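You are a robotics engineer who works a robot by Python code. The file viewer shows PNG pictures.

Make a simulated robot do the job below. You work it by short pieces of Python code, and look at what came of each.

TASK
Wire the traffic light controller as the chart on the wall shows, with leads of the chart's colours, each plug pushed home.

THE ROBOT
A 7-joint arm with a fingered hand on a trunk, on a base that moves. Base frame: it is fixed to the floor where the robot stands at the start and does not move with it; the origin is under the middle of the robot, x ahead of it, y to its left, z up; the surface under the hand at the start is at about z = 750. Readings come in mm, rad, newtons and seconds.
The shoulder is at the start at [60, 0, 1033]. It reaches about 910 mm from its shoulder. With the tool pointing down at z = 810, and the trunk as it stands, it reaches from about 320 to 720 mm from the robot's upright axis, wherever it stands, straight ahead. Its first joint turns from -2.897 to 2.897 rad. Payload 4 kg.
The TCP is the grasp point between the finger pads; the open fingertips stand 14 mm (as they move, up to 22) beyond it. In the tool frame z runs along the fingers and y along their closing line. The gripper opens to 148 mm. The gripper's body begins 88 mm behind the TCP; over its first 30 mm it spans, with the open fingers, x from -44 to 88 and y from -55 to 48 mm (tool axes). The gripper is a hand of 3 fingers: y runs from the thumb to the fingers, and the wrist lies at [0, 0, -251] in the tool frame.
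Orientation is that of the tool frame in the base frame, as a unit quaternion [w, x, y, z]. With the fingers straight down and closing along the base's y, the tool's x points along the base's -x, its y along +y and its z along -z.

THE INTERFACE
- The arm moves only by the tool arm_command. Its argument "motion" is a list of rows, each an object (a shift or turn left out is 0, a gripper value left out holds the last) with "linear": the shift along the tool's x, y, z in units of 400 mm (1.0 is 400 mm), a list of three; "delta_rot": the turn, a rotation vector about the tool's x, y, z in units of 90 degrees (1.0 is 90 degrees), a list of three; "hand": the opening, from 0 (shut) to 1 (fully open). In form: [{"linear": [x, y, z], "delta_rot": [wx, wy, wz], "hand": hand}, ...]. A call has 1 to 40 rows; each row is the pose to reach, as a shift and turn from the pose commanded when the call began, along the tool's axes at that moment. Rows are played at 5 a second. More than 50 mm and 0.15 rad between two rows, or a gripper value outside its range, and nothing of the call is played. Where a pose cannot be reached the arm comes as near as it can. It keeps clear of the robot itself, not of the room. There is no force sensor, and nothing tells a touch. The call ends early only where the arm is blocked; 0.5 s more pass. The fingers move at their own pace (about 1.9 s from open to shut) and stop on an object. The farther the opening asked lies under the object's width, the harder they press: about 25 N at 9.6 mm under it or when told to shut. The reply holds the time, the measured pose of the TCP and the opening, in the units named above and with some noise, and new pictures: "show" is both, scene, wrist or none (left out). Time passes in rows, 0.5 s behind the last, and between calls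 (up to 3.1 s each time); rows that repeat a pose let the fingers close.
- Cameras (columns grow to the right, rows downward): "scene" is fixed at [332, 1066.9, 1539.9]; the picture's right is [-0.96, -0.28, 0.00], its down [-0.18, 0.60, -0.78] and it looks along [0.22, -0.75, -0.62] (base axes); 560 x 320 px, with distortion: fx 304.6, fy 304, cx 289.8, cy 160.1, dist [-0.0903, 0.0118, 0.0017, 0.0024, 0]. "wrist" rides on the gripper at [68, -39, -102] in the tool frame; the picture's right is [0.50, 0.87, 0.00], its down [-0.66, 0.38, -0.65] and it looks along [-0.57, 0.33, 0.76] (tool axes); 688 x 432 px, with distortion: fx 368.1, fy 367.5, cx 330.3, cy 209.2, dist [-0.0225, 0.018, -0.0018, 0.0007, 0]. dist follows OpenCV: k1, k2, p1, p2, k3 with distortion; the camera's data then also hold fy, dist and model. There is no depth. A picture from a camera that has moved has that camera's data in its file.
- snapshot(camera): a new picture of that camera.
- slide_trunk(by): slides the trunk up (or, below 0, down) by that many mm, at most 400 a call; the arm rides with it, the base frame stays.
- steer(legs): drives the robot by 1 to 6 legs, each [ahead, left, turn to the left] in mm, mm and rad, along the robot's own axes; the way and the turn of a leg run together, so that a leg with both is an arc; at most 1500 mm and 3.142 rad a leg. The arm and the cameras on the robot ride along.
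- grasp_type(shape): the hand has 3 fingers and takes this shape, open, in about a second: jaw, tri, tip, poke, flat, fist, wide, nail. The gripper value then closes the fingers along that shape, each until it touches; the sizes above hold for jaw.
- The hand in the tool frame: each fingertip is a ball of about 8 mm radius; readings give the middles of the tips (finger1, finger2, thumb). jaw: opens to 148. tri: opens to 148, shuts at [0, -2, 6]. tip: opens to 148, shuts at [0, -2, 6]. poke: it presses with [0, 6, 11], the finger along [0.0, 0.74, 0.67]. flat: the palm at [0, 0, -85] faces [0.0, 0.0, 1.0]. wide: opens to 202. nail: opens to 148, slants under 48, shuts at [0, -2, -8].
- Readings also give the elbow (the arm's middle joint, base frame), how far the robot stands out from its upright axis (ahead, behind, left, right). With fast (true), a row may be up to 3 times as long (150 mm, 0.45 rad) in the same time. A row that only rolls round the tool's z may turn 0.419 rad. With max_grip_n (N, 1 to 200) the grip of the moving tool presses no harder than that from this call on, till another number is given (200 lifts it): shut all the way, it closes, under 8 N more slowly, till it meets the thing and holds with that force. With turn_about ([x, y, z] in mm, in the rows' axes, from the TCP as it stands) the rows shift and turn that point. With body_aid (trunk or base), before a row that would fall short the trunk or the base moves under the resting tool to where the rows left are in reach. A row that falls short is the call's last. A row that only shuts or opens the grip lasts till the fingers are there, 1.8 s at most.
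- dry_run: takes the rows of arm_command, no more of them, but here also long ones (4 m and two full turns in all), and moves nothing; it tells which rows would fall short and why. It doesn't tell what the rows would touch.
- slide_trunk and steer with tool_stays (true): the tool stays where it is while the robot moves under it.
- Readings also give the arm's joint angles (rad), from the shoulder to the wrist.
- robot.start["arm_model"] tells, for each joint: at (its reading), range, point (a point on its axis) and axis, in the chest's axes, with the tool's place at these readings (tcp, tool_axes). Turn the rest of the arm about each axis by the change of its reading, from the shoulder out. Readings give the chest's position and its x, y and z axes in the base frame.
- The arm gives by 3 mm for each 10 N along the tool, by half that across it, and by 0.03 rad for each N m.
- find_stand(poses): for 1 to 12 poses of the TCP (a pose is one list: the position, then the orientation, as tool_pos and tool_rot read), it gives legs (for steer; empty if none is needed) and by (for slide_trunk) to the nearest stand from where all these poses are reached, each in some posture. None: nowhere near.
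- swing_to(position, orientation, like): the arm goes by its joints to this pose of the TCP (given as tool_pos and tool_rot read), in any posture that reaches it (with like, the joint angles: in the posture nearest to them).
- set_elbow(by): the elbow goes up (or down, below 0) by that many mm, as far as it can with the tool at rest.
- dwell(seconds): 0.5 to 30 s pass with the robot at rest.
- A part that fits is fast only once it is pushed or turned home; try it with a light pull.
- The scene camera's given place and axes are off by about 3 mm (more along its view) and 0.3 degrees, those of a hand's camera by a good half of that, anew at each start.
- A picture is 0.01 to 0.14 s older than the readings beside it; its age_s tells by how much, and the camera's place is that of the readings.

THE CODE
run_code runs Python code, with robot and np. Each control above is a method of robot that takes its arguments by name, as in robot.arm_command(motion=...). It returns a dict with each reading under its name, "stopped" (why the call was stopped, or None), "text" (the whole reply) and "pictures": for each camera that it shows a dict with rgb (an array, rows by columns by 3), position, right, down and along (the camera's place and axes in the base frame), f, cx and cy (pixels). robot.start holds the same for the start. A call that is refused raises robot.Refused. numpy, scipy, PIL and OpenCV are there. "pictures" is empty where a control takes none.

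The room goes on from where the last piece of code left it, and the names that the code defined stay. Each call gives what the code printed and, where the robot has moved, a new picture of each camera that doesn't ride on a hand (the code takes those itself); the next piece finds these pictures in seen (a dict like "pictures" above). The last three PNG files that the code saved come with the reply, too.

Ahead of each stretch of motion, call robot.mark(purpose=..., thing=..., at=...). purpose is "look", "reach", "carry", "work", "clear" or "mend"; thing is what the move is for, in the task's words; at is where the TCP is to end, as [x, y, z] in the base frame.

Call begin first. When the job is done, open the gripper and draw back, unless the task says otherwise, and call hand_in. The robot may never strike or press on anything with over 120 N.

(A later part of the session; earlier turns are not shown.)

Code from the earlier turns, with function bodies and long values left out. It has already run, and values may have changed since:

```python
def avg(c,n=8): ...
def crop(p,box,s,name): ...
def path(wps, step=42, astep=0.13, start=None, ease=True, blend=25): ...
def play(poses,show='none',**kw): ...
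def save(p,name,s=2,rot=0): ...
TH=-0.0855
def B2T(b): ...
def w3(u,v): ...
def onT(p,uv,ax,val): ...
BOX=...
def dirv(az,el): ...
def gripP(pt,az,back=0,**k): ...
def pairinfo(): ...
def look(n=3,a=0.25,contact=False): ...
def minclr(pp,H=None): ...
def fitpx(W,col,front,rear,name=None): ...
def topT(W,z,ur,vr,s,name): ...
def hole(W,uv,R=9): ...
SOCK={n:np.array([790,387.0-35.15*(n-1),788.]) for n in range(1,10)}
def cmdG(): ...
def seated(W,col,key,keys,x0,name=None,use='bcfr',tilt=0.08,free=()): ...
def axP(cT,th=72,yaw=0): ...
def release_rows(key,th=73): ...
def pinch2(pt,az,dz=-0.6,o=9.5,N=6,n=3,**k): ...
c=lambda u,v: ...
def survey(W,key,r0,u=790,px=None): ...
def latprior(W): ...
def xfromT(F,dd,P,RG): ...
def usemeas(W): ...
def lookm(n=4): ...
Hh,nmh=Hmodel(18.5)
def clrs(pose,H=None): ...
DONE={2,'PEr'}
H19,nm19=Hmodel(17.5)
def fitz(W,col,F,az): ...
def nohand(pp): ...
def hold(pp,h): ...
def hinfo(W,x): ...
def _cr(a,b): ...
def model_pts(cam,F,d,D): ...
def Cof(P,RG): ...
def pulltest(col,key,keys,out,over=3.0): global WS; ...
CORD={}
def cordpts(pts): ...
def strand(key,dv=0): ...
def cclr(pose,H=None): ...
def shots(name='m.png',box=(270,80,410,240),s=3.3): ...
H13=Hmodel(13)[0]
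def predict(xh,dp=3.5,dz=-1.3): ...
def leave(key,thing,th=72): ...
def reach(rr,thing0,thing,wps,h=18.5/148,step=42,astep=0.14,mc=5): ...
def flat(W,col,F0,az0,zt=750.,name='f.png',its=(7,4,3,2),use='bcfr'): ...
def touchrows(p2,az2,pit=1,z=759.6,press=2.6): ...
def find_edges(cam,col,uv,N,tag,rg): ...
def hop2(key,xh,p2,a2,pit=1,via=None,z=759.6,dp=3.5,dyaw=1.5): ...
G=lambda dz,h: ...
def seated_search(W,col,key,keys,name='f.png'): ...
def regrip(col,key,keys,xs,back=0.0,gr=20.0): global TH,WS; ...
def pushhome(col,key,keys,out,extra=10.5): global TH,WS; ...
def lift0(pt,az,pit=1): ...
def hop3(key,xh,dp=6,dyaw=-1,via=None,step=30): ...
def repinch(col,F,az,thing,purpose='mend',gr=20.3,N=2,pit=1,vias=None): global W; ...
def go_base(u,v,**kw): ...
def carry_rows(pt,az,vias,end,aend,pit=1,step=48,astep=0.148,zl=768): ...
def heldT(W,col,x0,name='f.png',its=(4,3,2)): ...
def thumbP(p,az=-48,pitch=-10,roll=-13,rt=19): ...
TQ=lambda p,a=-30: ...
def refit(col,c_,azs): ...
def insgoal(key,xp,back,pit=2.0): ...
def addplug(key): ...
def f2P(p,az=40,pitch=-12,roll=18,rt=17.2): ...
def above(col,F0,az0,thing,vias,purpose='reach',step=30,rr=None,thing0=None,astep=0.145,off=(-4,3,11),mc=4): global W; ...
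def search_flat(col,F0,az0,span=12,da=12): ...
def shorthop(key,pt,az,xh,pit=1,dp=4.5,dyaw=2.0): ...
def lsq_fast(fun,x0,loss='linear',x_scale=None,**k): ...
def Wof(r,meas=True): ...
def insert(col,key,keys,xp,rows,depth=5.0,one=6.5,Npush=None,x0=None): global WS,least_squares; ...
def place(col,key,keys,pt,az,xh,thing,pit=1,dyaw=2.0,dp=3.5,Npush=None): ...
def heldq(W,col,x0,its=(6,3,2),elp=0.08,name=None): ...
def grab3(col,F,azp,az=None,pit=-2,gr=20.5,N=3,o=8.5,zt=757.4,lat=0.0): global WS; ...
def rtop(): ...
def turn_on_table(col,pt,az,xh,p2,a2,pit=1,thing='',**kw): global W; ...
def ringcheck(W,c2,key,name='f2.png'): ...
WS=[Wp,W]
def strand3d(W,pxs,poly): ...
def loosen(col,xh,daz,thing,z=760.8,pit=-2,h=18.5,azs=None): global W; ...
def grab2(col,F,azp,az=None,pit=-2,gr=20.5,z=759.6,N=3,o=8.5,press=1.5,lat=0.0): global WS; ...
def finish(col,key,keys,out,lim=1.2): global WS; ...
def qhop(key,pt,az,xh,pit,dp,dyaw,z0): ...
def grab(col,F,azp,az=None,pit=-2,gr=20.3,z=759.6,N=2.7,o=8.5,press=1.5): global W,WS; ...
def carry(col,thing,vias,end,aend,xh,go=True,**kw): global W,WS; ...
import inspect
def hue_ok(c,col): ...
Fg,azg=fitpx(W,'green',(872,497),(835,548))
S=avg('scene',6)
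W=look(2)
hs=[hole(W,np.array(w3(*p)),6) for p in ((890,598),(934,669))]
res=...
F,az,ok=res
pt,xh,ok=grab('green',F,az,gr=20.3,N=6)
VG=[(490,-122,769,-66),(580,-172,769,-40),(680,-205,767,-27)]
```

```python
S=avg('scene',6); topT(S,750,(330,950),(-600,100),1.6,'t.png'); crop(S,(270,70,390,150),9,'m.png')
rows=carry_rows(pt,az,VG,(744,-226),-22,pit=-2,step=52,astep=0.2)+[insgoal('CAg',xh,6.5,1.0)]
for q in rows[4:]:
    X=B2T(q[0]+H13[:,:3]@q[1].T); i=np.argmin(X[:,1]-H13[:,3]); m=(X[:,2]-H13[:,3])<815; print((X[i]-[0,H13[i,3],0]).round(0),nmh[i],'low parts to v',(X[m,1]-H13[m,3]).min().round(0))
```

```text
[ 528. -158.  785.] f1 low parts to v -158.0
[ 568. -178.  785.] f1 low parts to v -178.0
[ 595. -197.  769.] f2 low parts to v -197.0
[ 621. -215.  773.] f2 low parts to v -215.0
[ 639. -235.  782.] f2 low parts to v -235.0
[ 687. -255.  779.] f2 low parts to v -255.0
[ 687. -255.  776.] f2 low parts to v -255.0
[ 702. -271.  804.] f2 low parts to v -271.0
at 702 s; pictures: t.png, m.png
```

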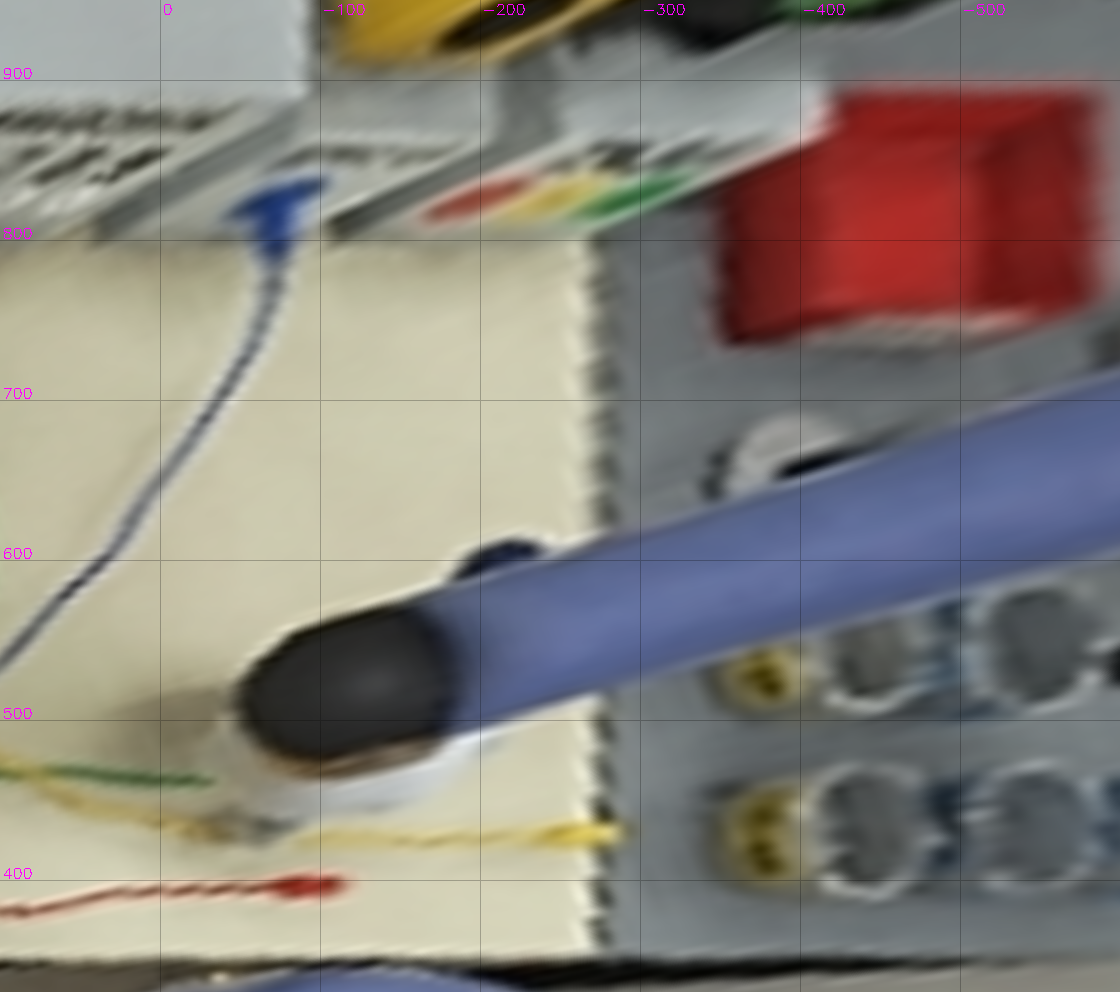

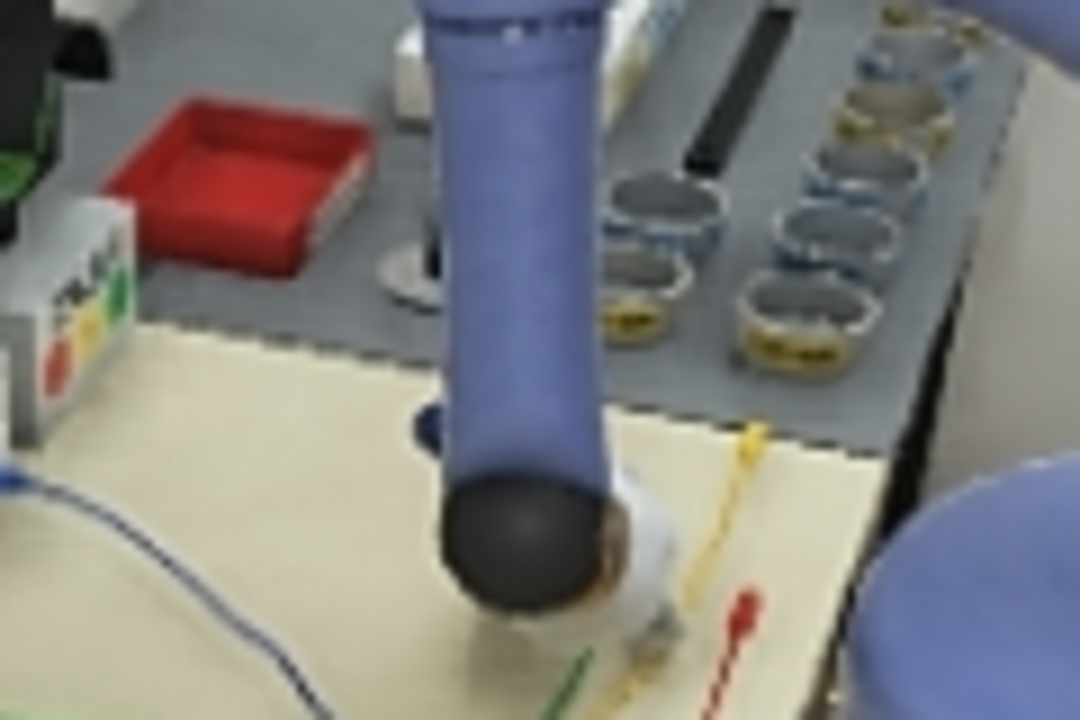

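```python
BOX['side']=([380,-700,750],[900,-332,805])
xh2=carry('green','green CALLE lead, plug to CALLE green',VG,(744,-226),-22,xh,pit=-2,step=52,astep=0.2)
S=avg('scene',4); topT(S,755,(330,830),(-290,790),1.3,'t.png')
```

```text
11 26.1 []
every row is in reach

704.6 w 13.4 sep 21.5 top [4.5, -0.4, 13.1] f2 [0.5, -10.3, 0.9] th [-0.1, 11.1, 0.5] [0.5 0.9 0.1]
F [20.46 -1.43 -2.67] az,el [-1.3  2.8] [] sd [0.45 0.31 0.47] [1.1 1.8] rms 0.24 [6, 6, 7, 3, 0, 0, 0] {'b': 0.02, 'c': -0.09, 'f': 0.03, 'r': -0.07}
   axis at pair [ 0.2 -1.  -3.7] h 4.4
True
at 705 s; pictures: scene, w.png, f.png, t.png
```

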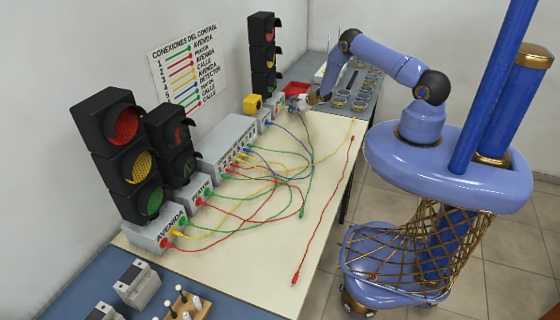

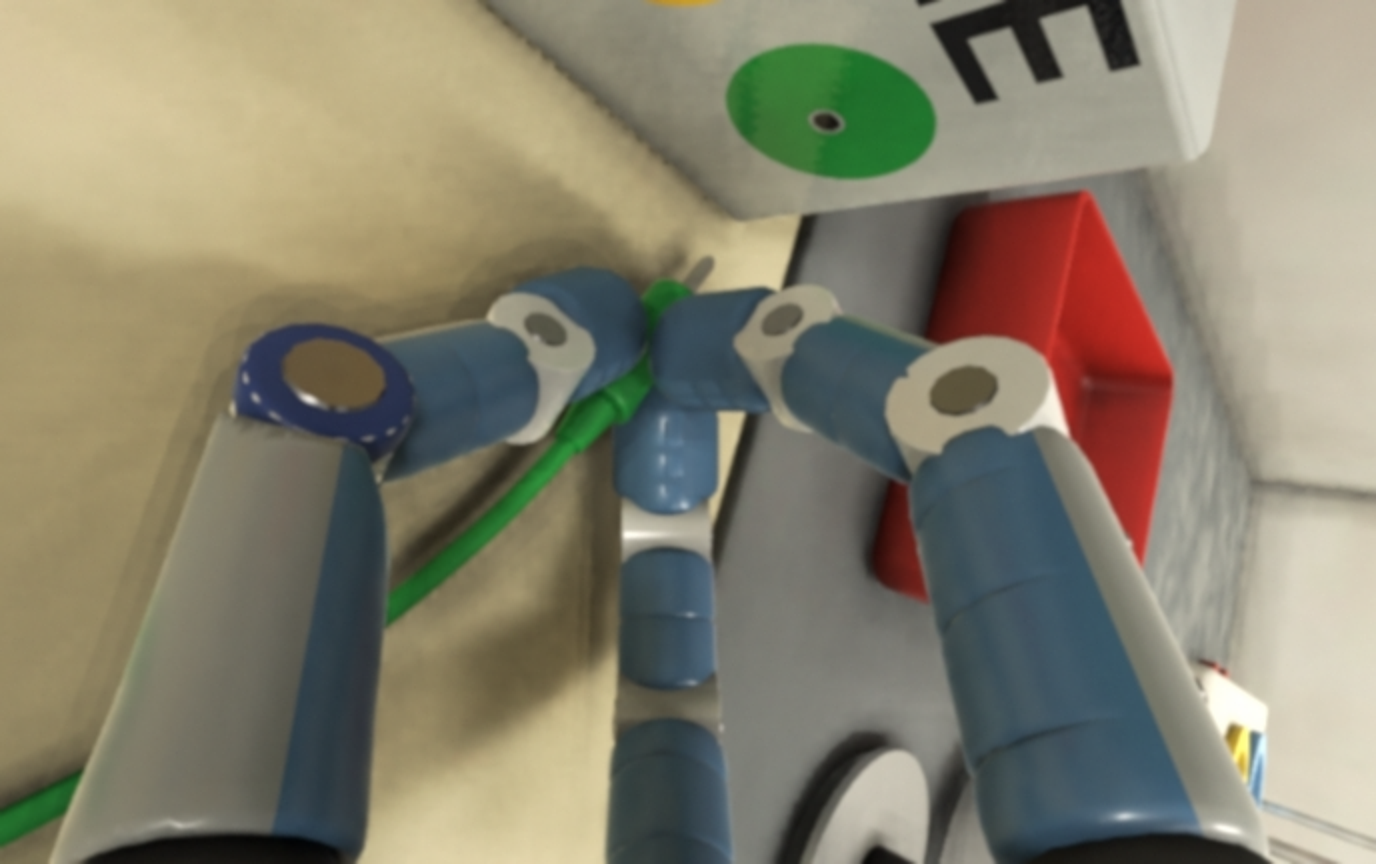

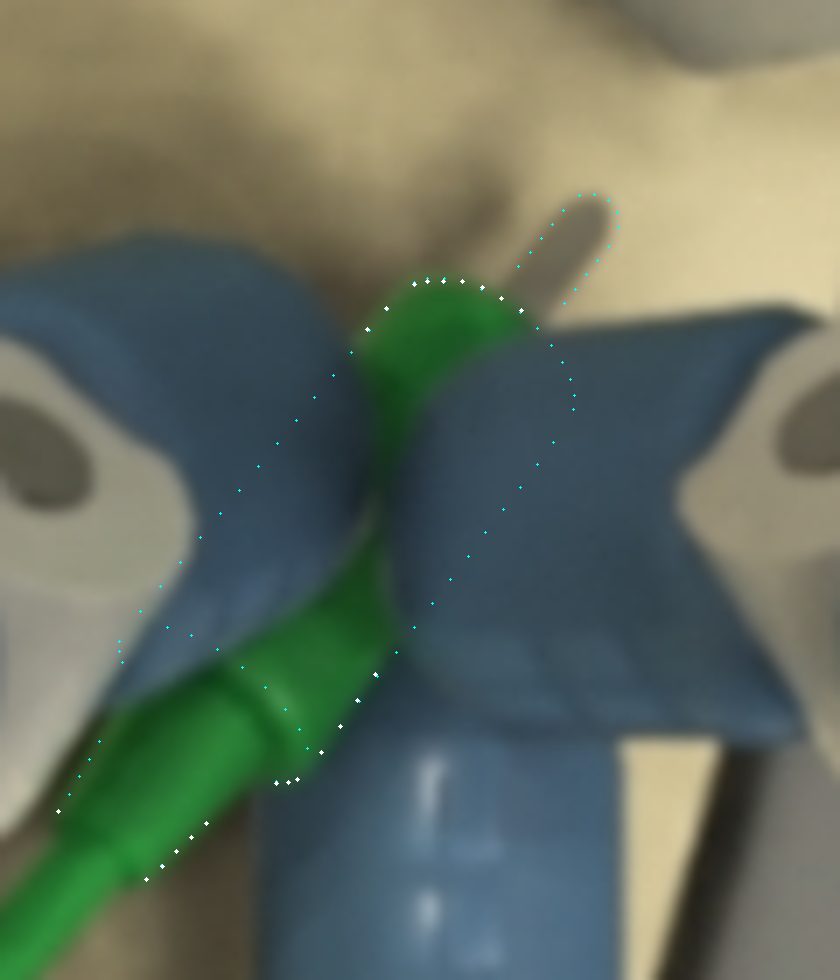

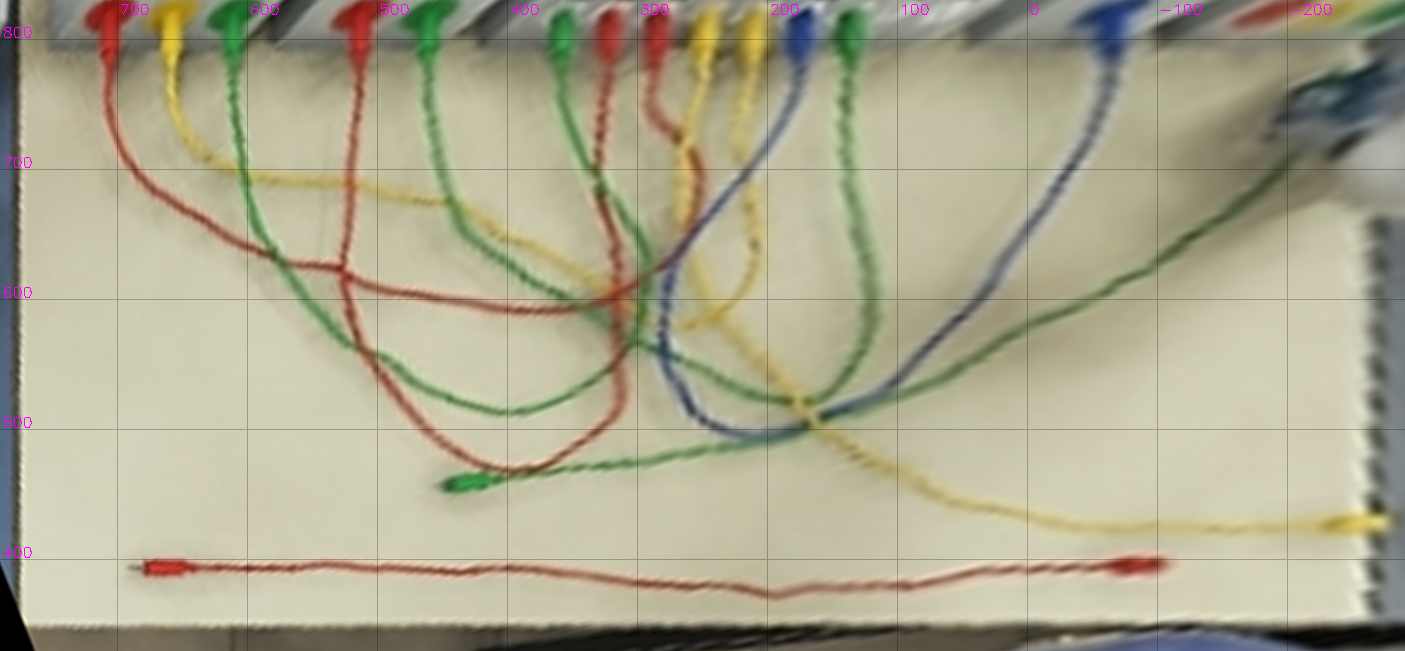

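```python
W=look(3); c_,r_=survey(W,'CAg',17.15,px=np.array(w3(826,121)))
for a in (-30,-36,-42,-48): print(a,minclr([gripP([745,-226,760],a,pitch=-2)],H19))
res=loosen('green',xh2,-8,'green CALLE lead, fresh pinch before CALLE green'); print(res)
```

```text
CAg [ 790.   -225.13  789.05] r 17.24 36 rms 0.82 cam [ 713.8 -140.4  859.9]
-30 23.6
-36 24.4
-42 25.4
-48 25.5
705.4 w 16.4 sep 26.5 top [5.2, -0.6, 14.4] f2 [-0.4, -14.1, 0.8] th [-0.4, 12.4, -0.2] [-0.4 -0.2  1. ] hand -30.0
start 18.8 [ 759.9 -240.   756. ] -34.0
green F [ 760.2 -238.3  756.1] az -32.0 rms 0.49 [8, 10, 7, 3, 0, 0, 0]
(array([ 760.16146113, -238.32183069,  756.08106303]), np.float64(-31.959115312399096), True)
at 705 s; pictures: scene, w.png, f.png
```

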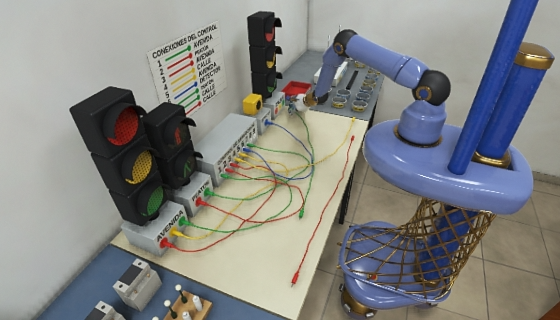

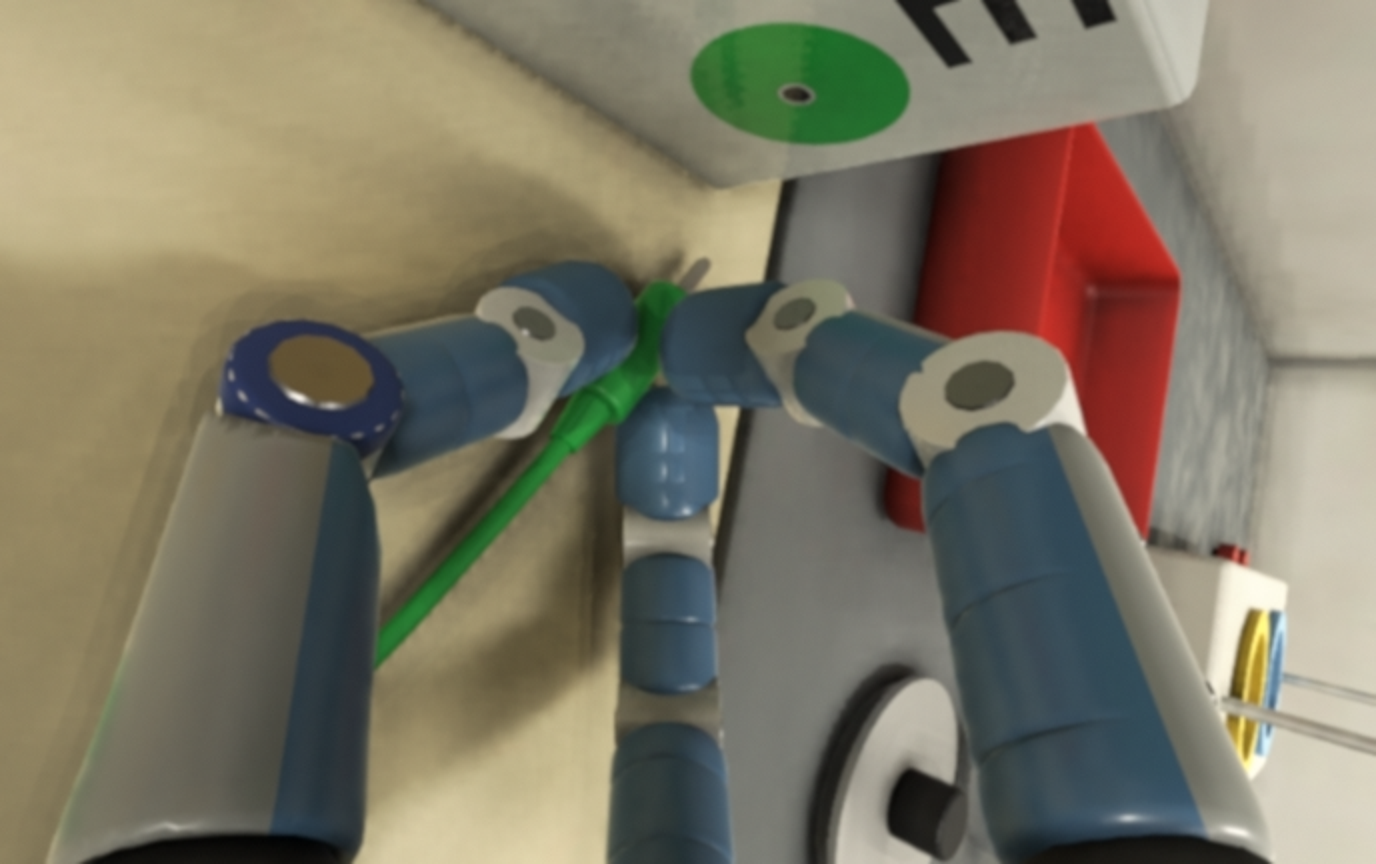

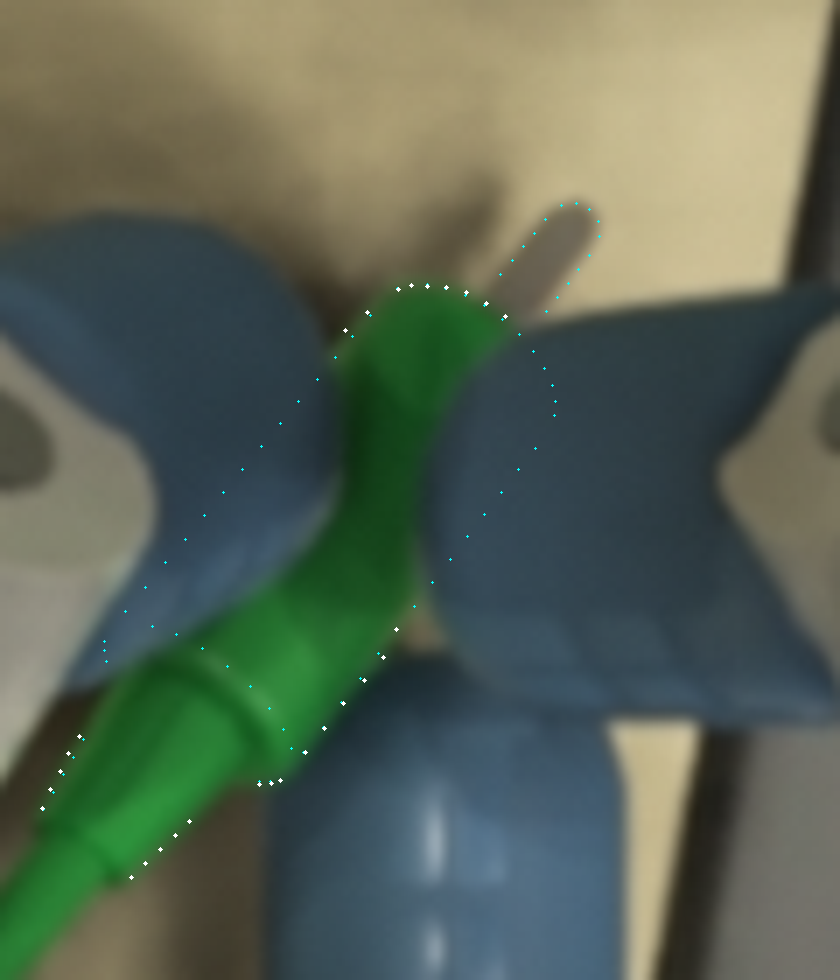

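```python
W=look(2); save(W,'w.png',2); print(pairinfo(),rtop()); res=flat(W,'green',res[0],res[1],its=(4,3,2)); c_,r_=survey(W,'CAg',17.15,px=np.array(w3(796,95)))
```

```text
w 16.4 sep 26.5 top [5.2, -0.6, 14.4] f2 [-0.4, -14.1, 0.8] th [-0.4, 12.4, -0.2] [ 7.6 15.6 14.6]
green F [ 760.1 -238.6  756.1] az -31.9 rms 0.54 [8, 10, 7, 3, 0, 0, 0]
CAg [ 790.   -224.98  788.96] r 17.23 36 rms 0.95 cam [ 725.4 -138.3  861.4]
at 705 s; pictures: w.png, f.png
```

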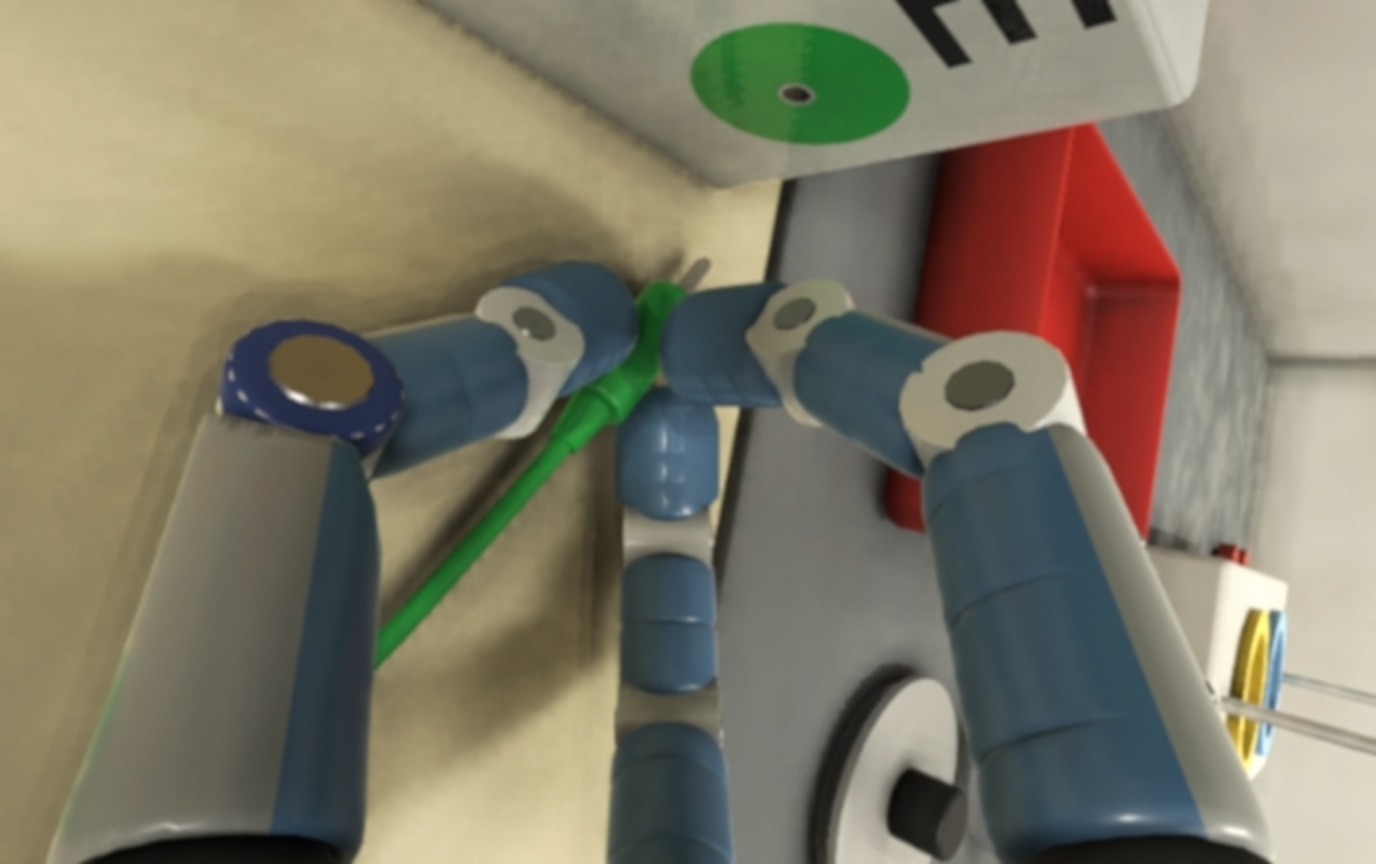

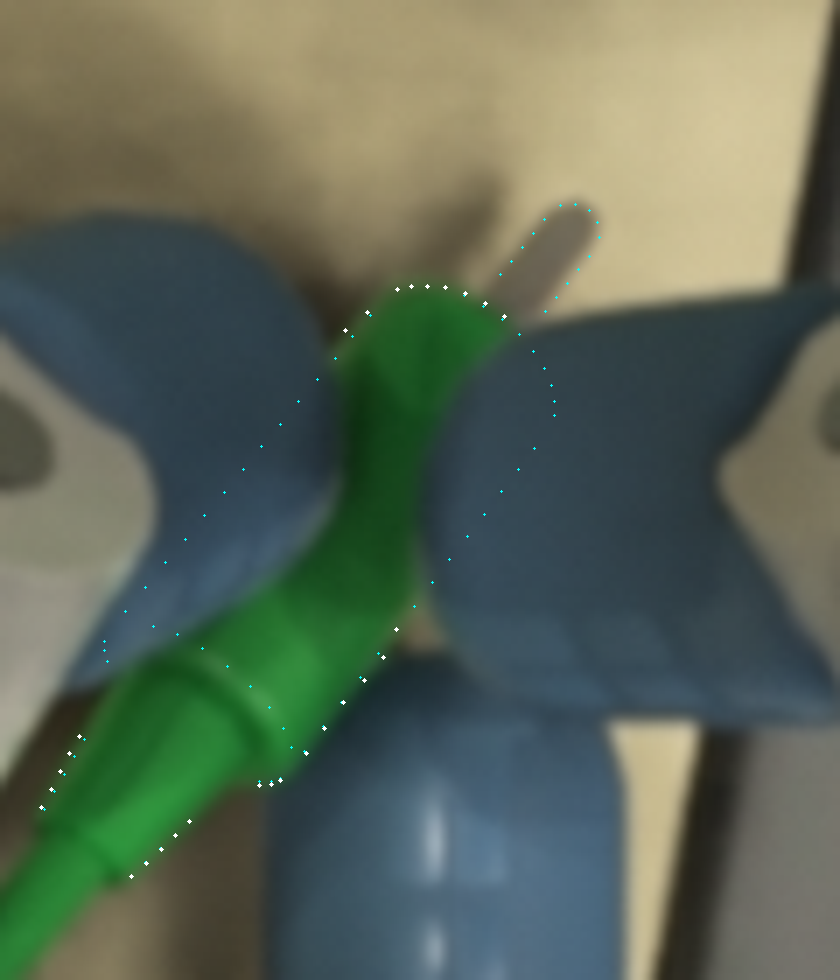

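```python
SOCK['CAg']=np.array([790,-225.1,788.8])
def grab4(col,F,azp,az=None,pit=-2,gr=20.5,z=759.6,N=6.5,o=8.5,press=1.5):
    global WS,W
    az=azp if az is None else az
    d=dirv(np.radians(azp),0); pt=np.array(F,float)-gr*d; pt[2]=z; G=lambda dz:gripP(pt+[0,0,dz],az,pitch=pit)
    rows=nohand(path([G(0)],step=5,astep=0.14,ease=False))
    r=play(rows+[G(-1.0)+(None,),G(-press)+(o/148,),G(-press)+(o/148,),G(-press)+(o/148,)],max_grip_n=N,show='wrist')
    W=Wof(r); WS=[W]; print('shut',r['time_s'],pairinfo(),W['res'].round(1),rtop())
    da=np.radians(azp-az); x0=np.array([gr,-1.5+gr*da,-2.6-gr*np.radians(pit),da,-np.radians(pit)])
    xh,ok=heldq(W,col,x0,name='f.png',elp=0.025,its=(6,3,2)); hinfo(W,xh); save(W,'w.png',2); return pt,az,xh
F,az,ok=res
pt,az,xh=grab4('green',F,az,az=-31)
PYAW=-2; _=qhop('CAg',pt,az,xh,-2,2.0,-1,cmdG()[0][2])
```

```text
shut 707.2 w 15.8 sep 23.8 top [7.3, 0.3, 14.9] f2 [0.2, -12.7, 1.6] th [-1.4, 11.0, 2.1] [-0.5 -0.1  0.4] [ 9.2 14.  12.7]
F [20.29 -1.46 -1.09] az,el [0.1 2.1] [] sd [0.33 0.27 0.41] [0.7 1.1] rms 0.31 [8, 8, 6, 3, 0, 0, 0] {'b': -0.09, 'c': -0.06, 'f': -0.01, 'r': -0.08}
   axis at pair [-0.6 -1.5 -1.9] h 3.7
5 clr 19.3 turn 30.0 dist 9 [{}, {}, {}, {}, {}] every row is in reach
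at 707 s; pictures: scene, f.png, w.png
```

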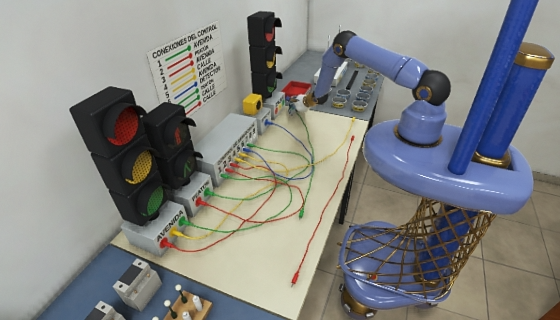

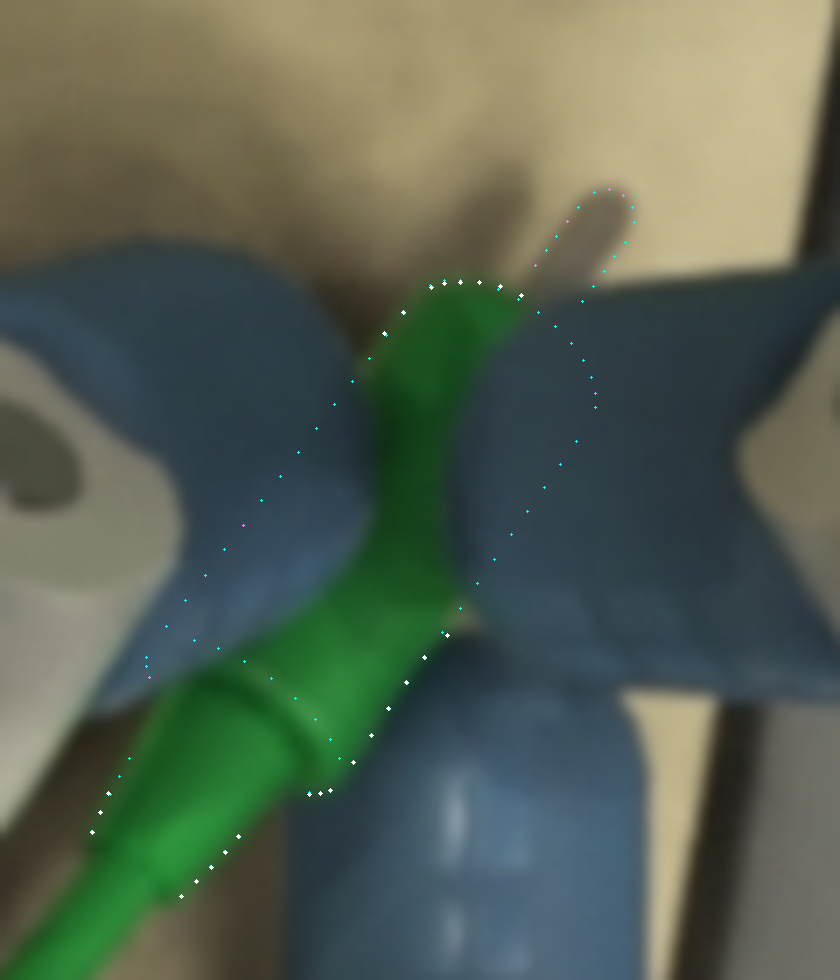

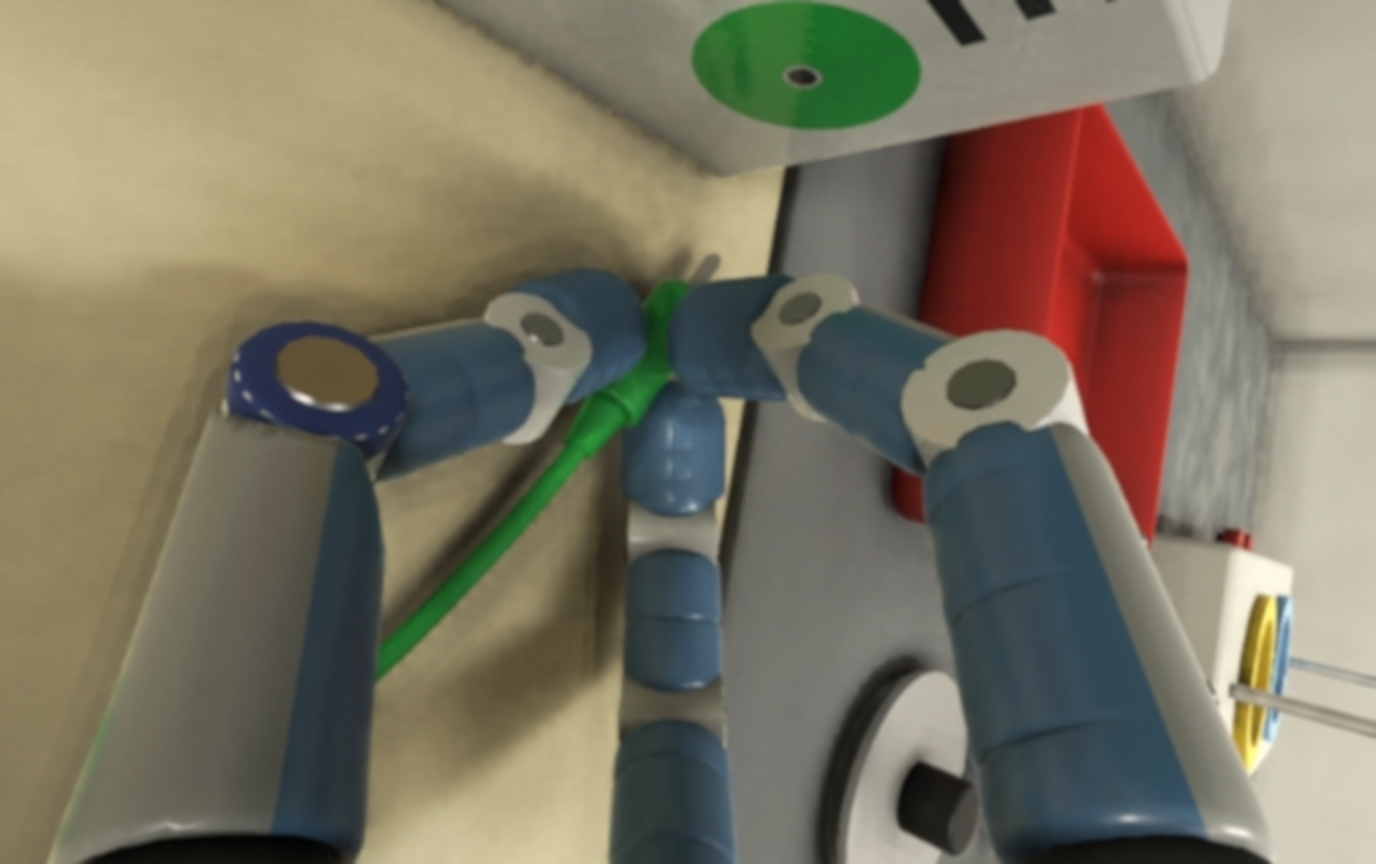

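```python
PYAW=0
out=place('green','CAg',['CAg'],pt,az,xh,'green CALLE lead, plug to CALLE green',pit=-2,dyaw=-1.5,dp=2.0)
```

```text
5 clr 19.4 turn 32.5 dist 8 [{}, {}, {}, {}, {}] every row is in reach

708.7 w 12.6 sep 23.6 top [7.2, 0.1, 14.8] f2 [-0.3, -11.2, -0.2] th [0.7, 12.4, 0.3]
F [21.45 -2.58 -2.89] az,el [-2.8  6. ] [] sd [0.31 0.25 0.38] [0.9 1.6] rms 0.33 [9, 8, 6, 3, 0, 0, 0] {'b': 0.24, 'c': 0.01, 'f': -0.03, 'r': -0.26}
   axis at pair [ 0.2 -1.6 -5.1] h 5.2
holes ['CAg'] rings {'CAg': 27} shift [-0.47 -1.27 -0.16] rot [-1.  -1.9 -1.4] [] rms 1.62
tip rel socket [-5.84 -1.52 -0.96] plug yaw,pitch [-1.7  3.1]
drift [-0.2 -0.7]
710.3 w 12.5 sep 20.7 top [7.8, -0.6, 14.5] f2 [0.9, -10.0, 1.3] th [-0.7, 10.7, 1.9]
start 9.9 (13, 10, -6)
holes [] rings {'CAg': 19} shift [ 1.09 -1.14 -0.25] rot [-0.9 -2.4 -1. ] [] rms 0.34
F [17.39 -0.68 -4.12] az,el [-8.8 10.8] [] sd [0.88 0.54 0.59] [1.8 3.2] rms 0.26 [4, 0, 7, 2, 0, 0, 0] {'b': -0.06, 'f': 0.1, 'r': 0.33}
GAP 13.10 yaw,pitch [-7.5  7.9] pair mid - axis [-0.  -1.6  9.1] pair rel socket [-30.1   2.5   4.8]
lag [-0.6  -1.43 -0.76]
at 710 s; pictures: scene, m.png, w.png, f.png
```

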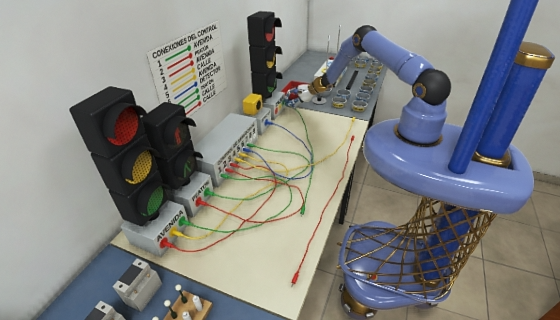

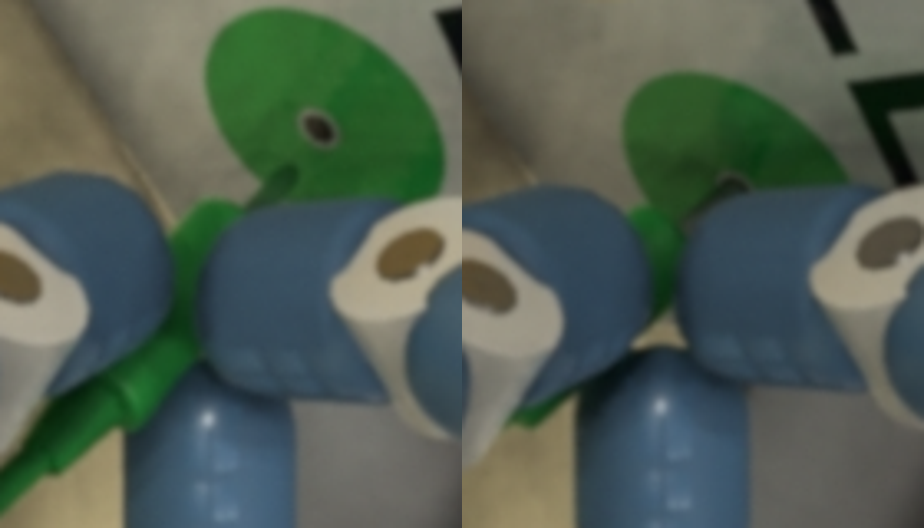

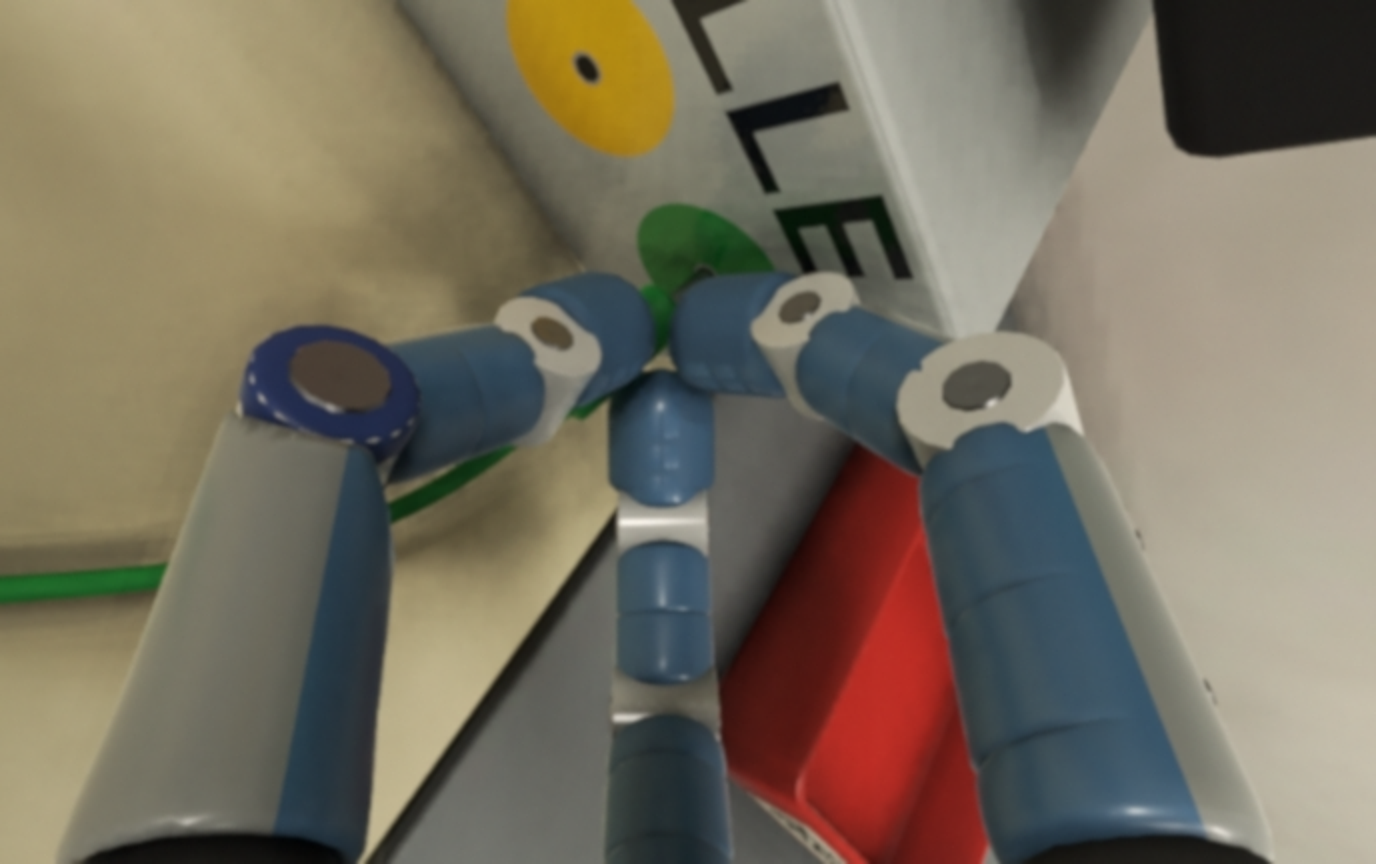

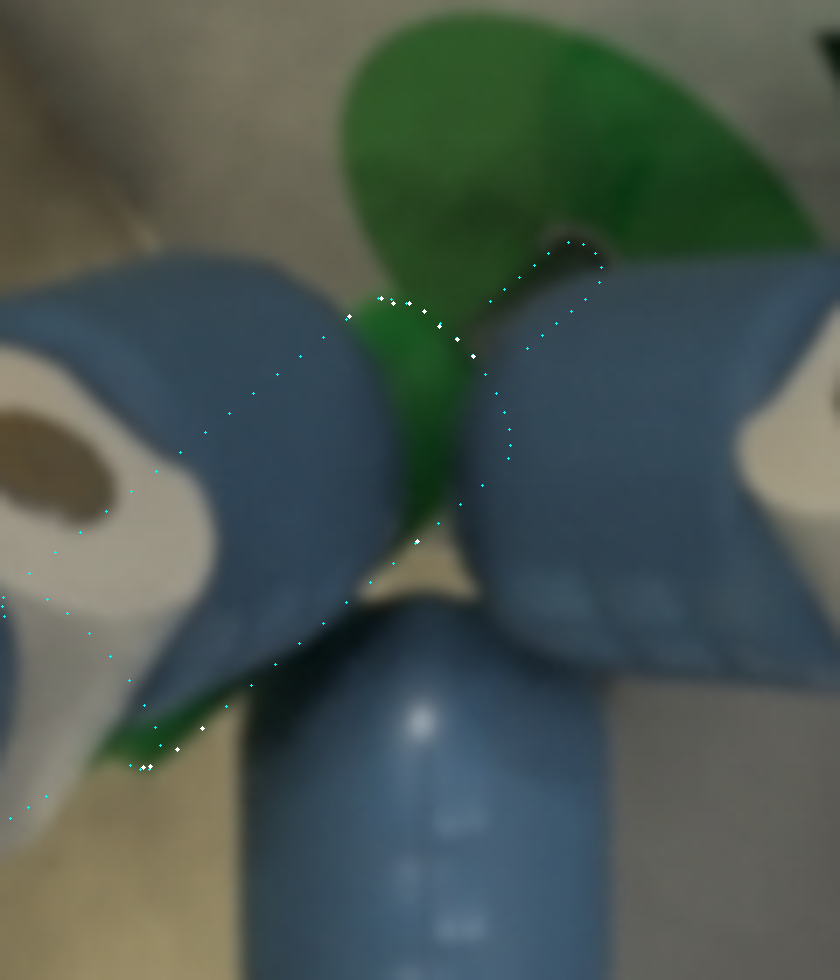

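```python
W=look(3); save(W,'w.png',2); print(pairinfo())
o2=seated(W,'green','CAg',['CAg','CAy'],out[0],'f.png',use='bcfr',tilt=0.2)
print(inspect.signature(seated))
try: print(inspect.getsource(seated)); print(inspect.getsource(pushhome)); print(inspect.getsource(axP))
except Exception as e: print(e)
c_=regrip.__code__; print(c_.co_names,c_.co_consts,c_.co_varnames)
```

```text
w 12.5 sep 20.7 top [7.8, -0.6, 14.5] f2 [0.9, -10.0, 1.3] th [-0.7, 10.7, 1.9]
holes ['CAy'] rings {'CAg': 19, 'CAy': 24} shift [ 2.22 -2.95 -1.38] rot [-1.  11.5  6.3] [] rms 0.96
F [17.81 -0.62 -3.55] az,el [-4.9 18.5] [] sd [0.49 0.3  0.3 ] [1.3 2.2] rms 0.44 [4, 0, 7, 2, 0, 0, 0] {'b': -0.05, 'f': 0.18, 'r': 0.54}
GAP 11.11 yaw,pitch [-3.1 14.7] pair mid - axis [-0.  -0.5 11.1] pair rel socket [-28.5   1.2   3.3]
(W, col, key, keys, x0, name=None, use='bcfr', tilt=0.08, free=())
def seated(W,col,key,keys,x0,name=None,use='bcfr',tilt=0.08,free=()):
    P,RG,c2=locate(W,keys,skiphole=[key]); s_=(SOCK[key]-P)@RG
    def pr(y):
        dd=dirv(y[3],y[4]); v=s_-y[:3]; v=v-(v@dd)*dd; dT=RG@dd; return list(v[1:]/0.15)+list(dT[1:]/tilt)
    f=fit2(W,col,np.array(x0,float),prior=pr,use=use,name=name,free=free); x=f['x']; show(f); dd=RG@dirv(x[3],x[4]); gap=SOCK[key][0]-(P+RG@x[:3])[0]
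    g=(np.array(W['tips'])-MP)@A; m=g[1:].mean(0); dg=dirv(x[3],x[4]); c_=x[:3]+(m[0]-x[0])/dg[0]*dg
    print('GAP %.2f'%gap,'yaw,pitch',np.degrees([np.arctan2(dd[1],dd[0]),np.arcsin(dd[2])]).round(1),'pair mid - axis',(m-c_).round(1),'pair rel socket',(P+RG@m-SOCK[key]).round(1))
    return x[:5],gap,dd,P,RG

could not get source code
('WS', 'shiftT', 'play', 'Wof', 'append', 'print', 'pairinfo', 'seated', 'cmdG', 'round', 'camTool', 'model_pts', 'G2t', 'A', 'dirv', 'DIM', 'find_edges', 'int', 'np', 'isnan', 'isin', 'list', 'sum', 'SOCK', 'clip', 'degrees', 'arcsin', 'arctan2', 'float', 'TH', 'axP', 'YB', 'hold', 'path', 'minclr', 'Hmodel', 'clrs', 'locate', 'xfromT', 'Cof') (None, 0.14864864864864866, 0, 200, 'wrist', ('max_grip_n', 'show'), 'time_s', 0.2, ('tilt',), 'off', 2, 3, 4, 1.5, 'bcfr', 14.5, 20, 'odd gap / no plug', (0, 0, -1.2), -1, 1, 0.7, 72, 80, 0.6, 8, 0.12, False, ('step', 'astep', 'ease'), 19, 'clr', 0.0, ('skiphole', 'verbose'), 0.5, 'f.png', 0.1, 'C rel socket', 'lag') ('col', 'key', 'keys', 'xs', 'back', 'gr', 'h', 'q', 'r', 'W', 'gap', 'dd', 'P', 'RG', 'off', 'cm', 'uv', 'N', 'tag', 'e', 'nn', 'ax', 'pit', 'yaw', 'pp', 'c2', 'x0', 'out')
at 710 s; pictures: w.png, f.png
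```

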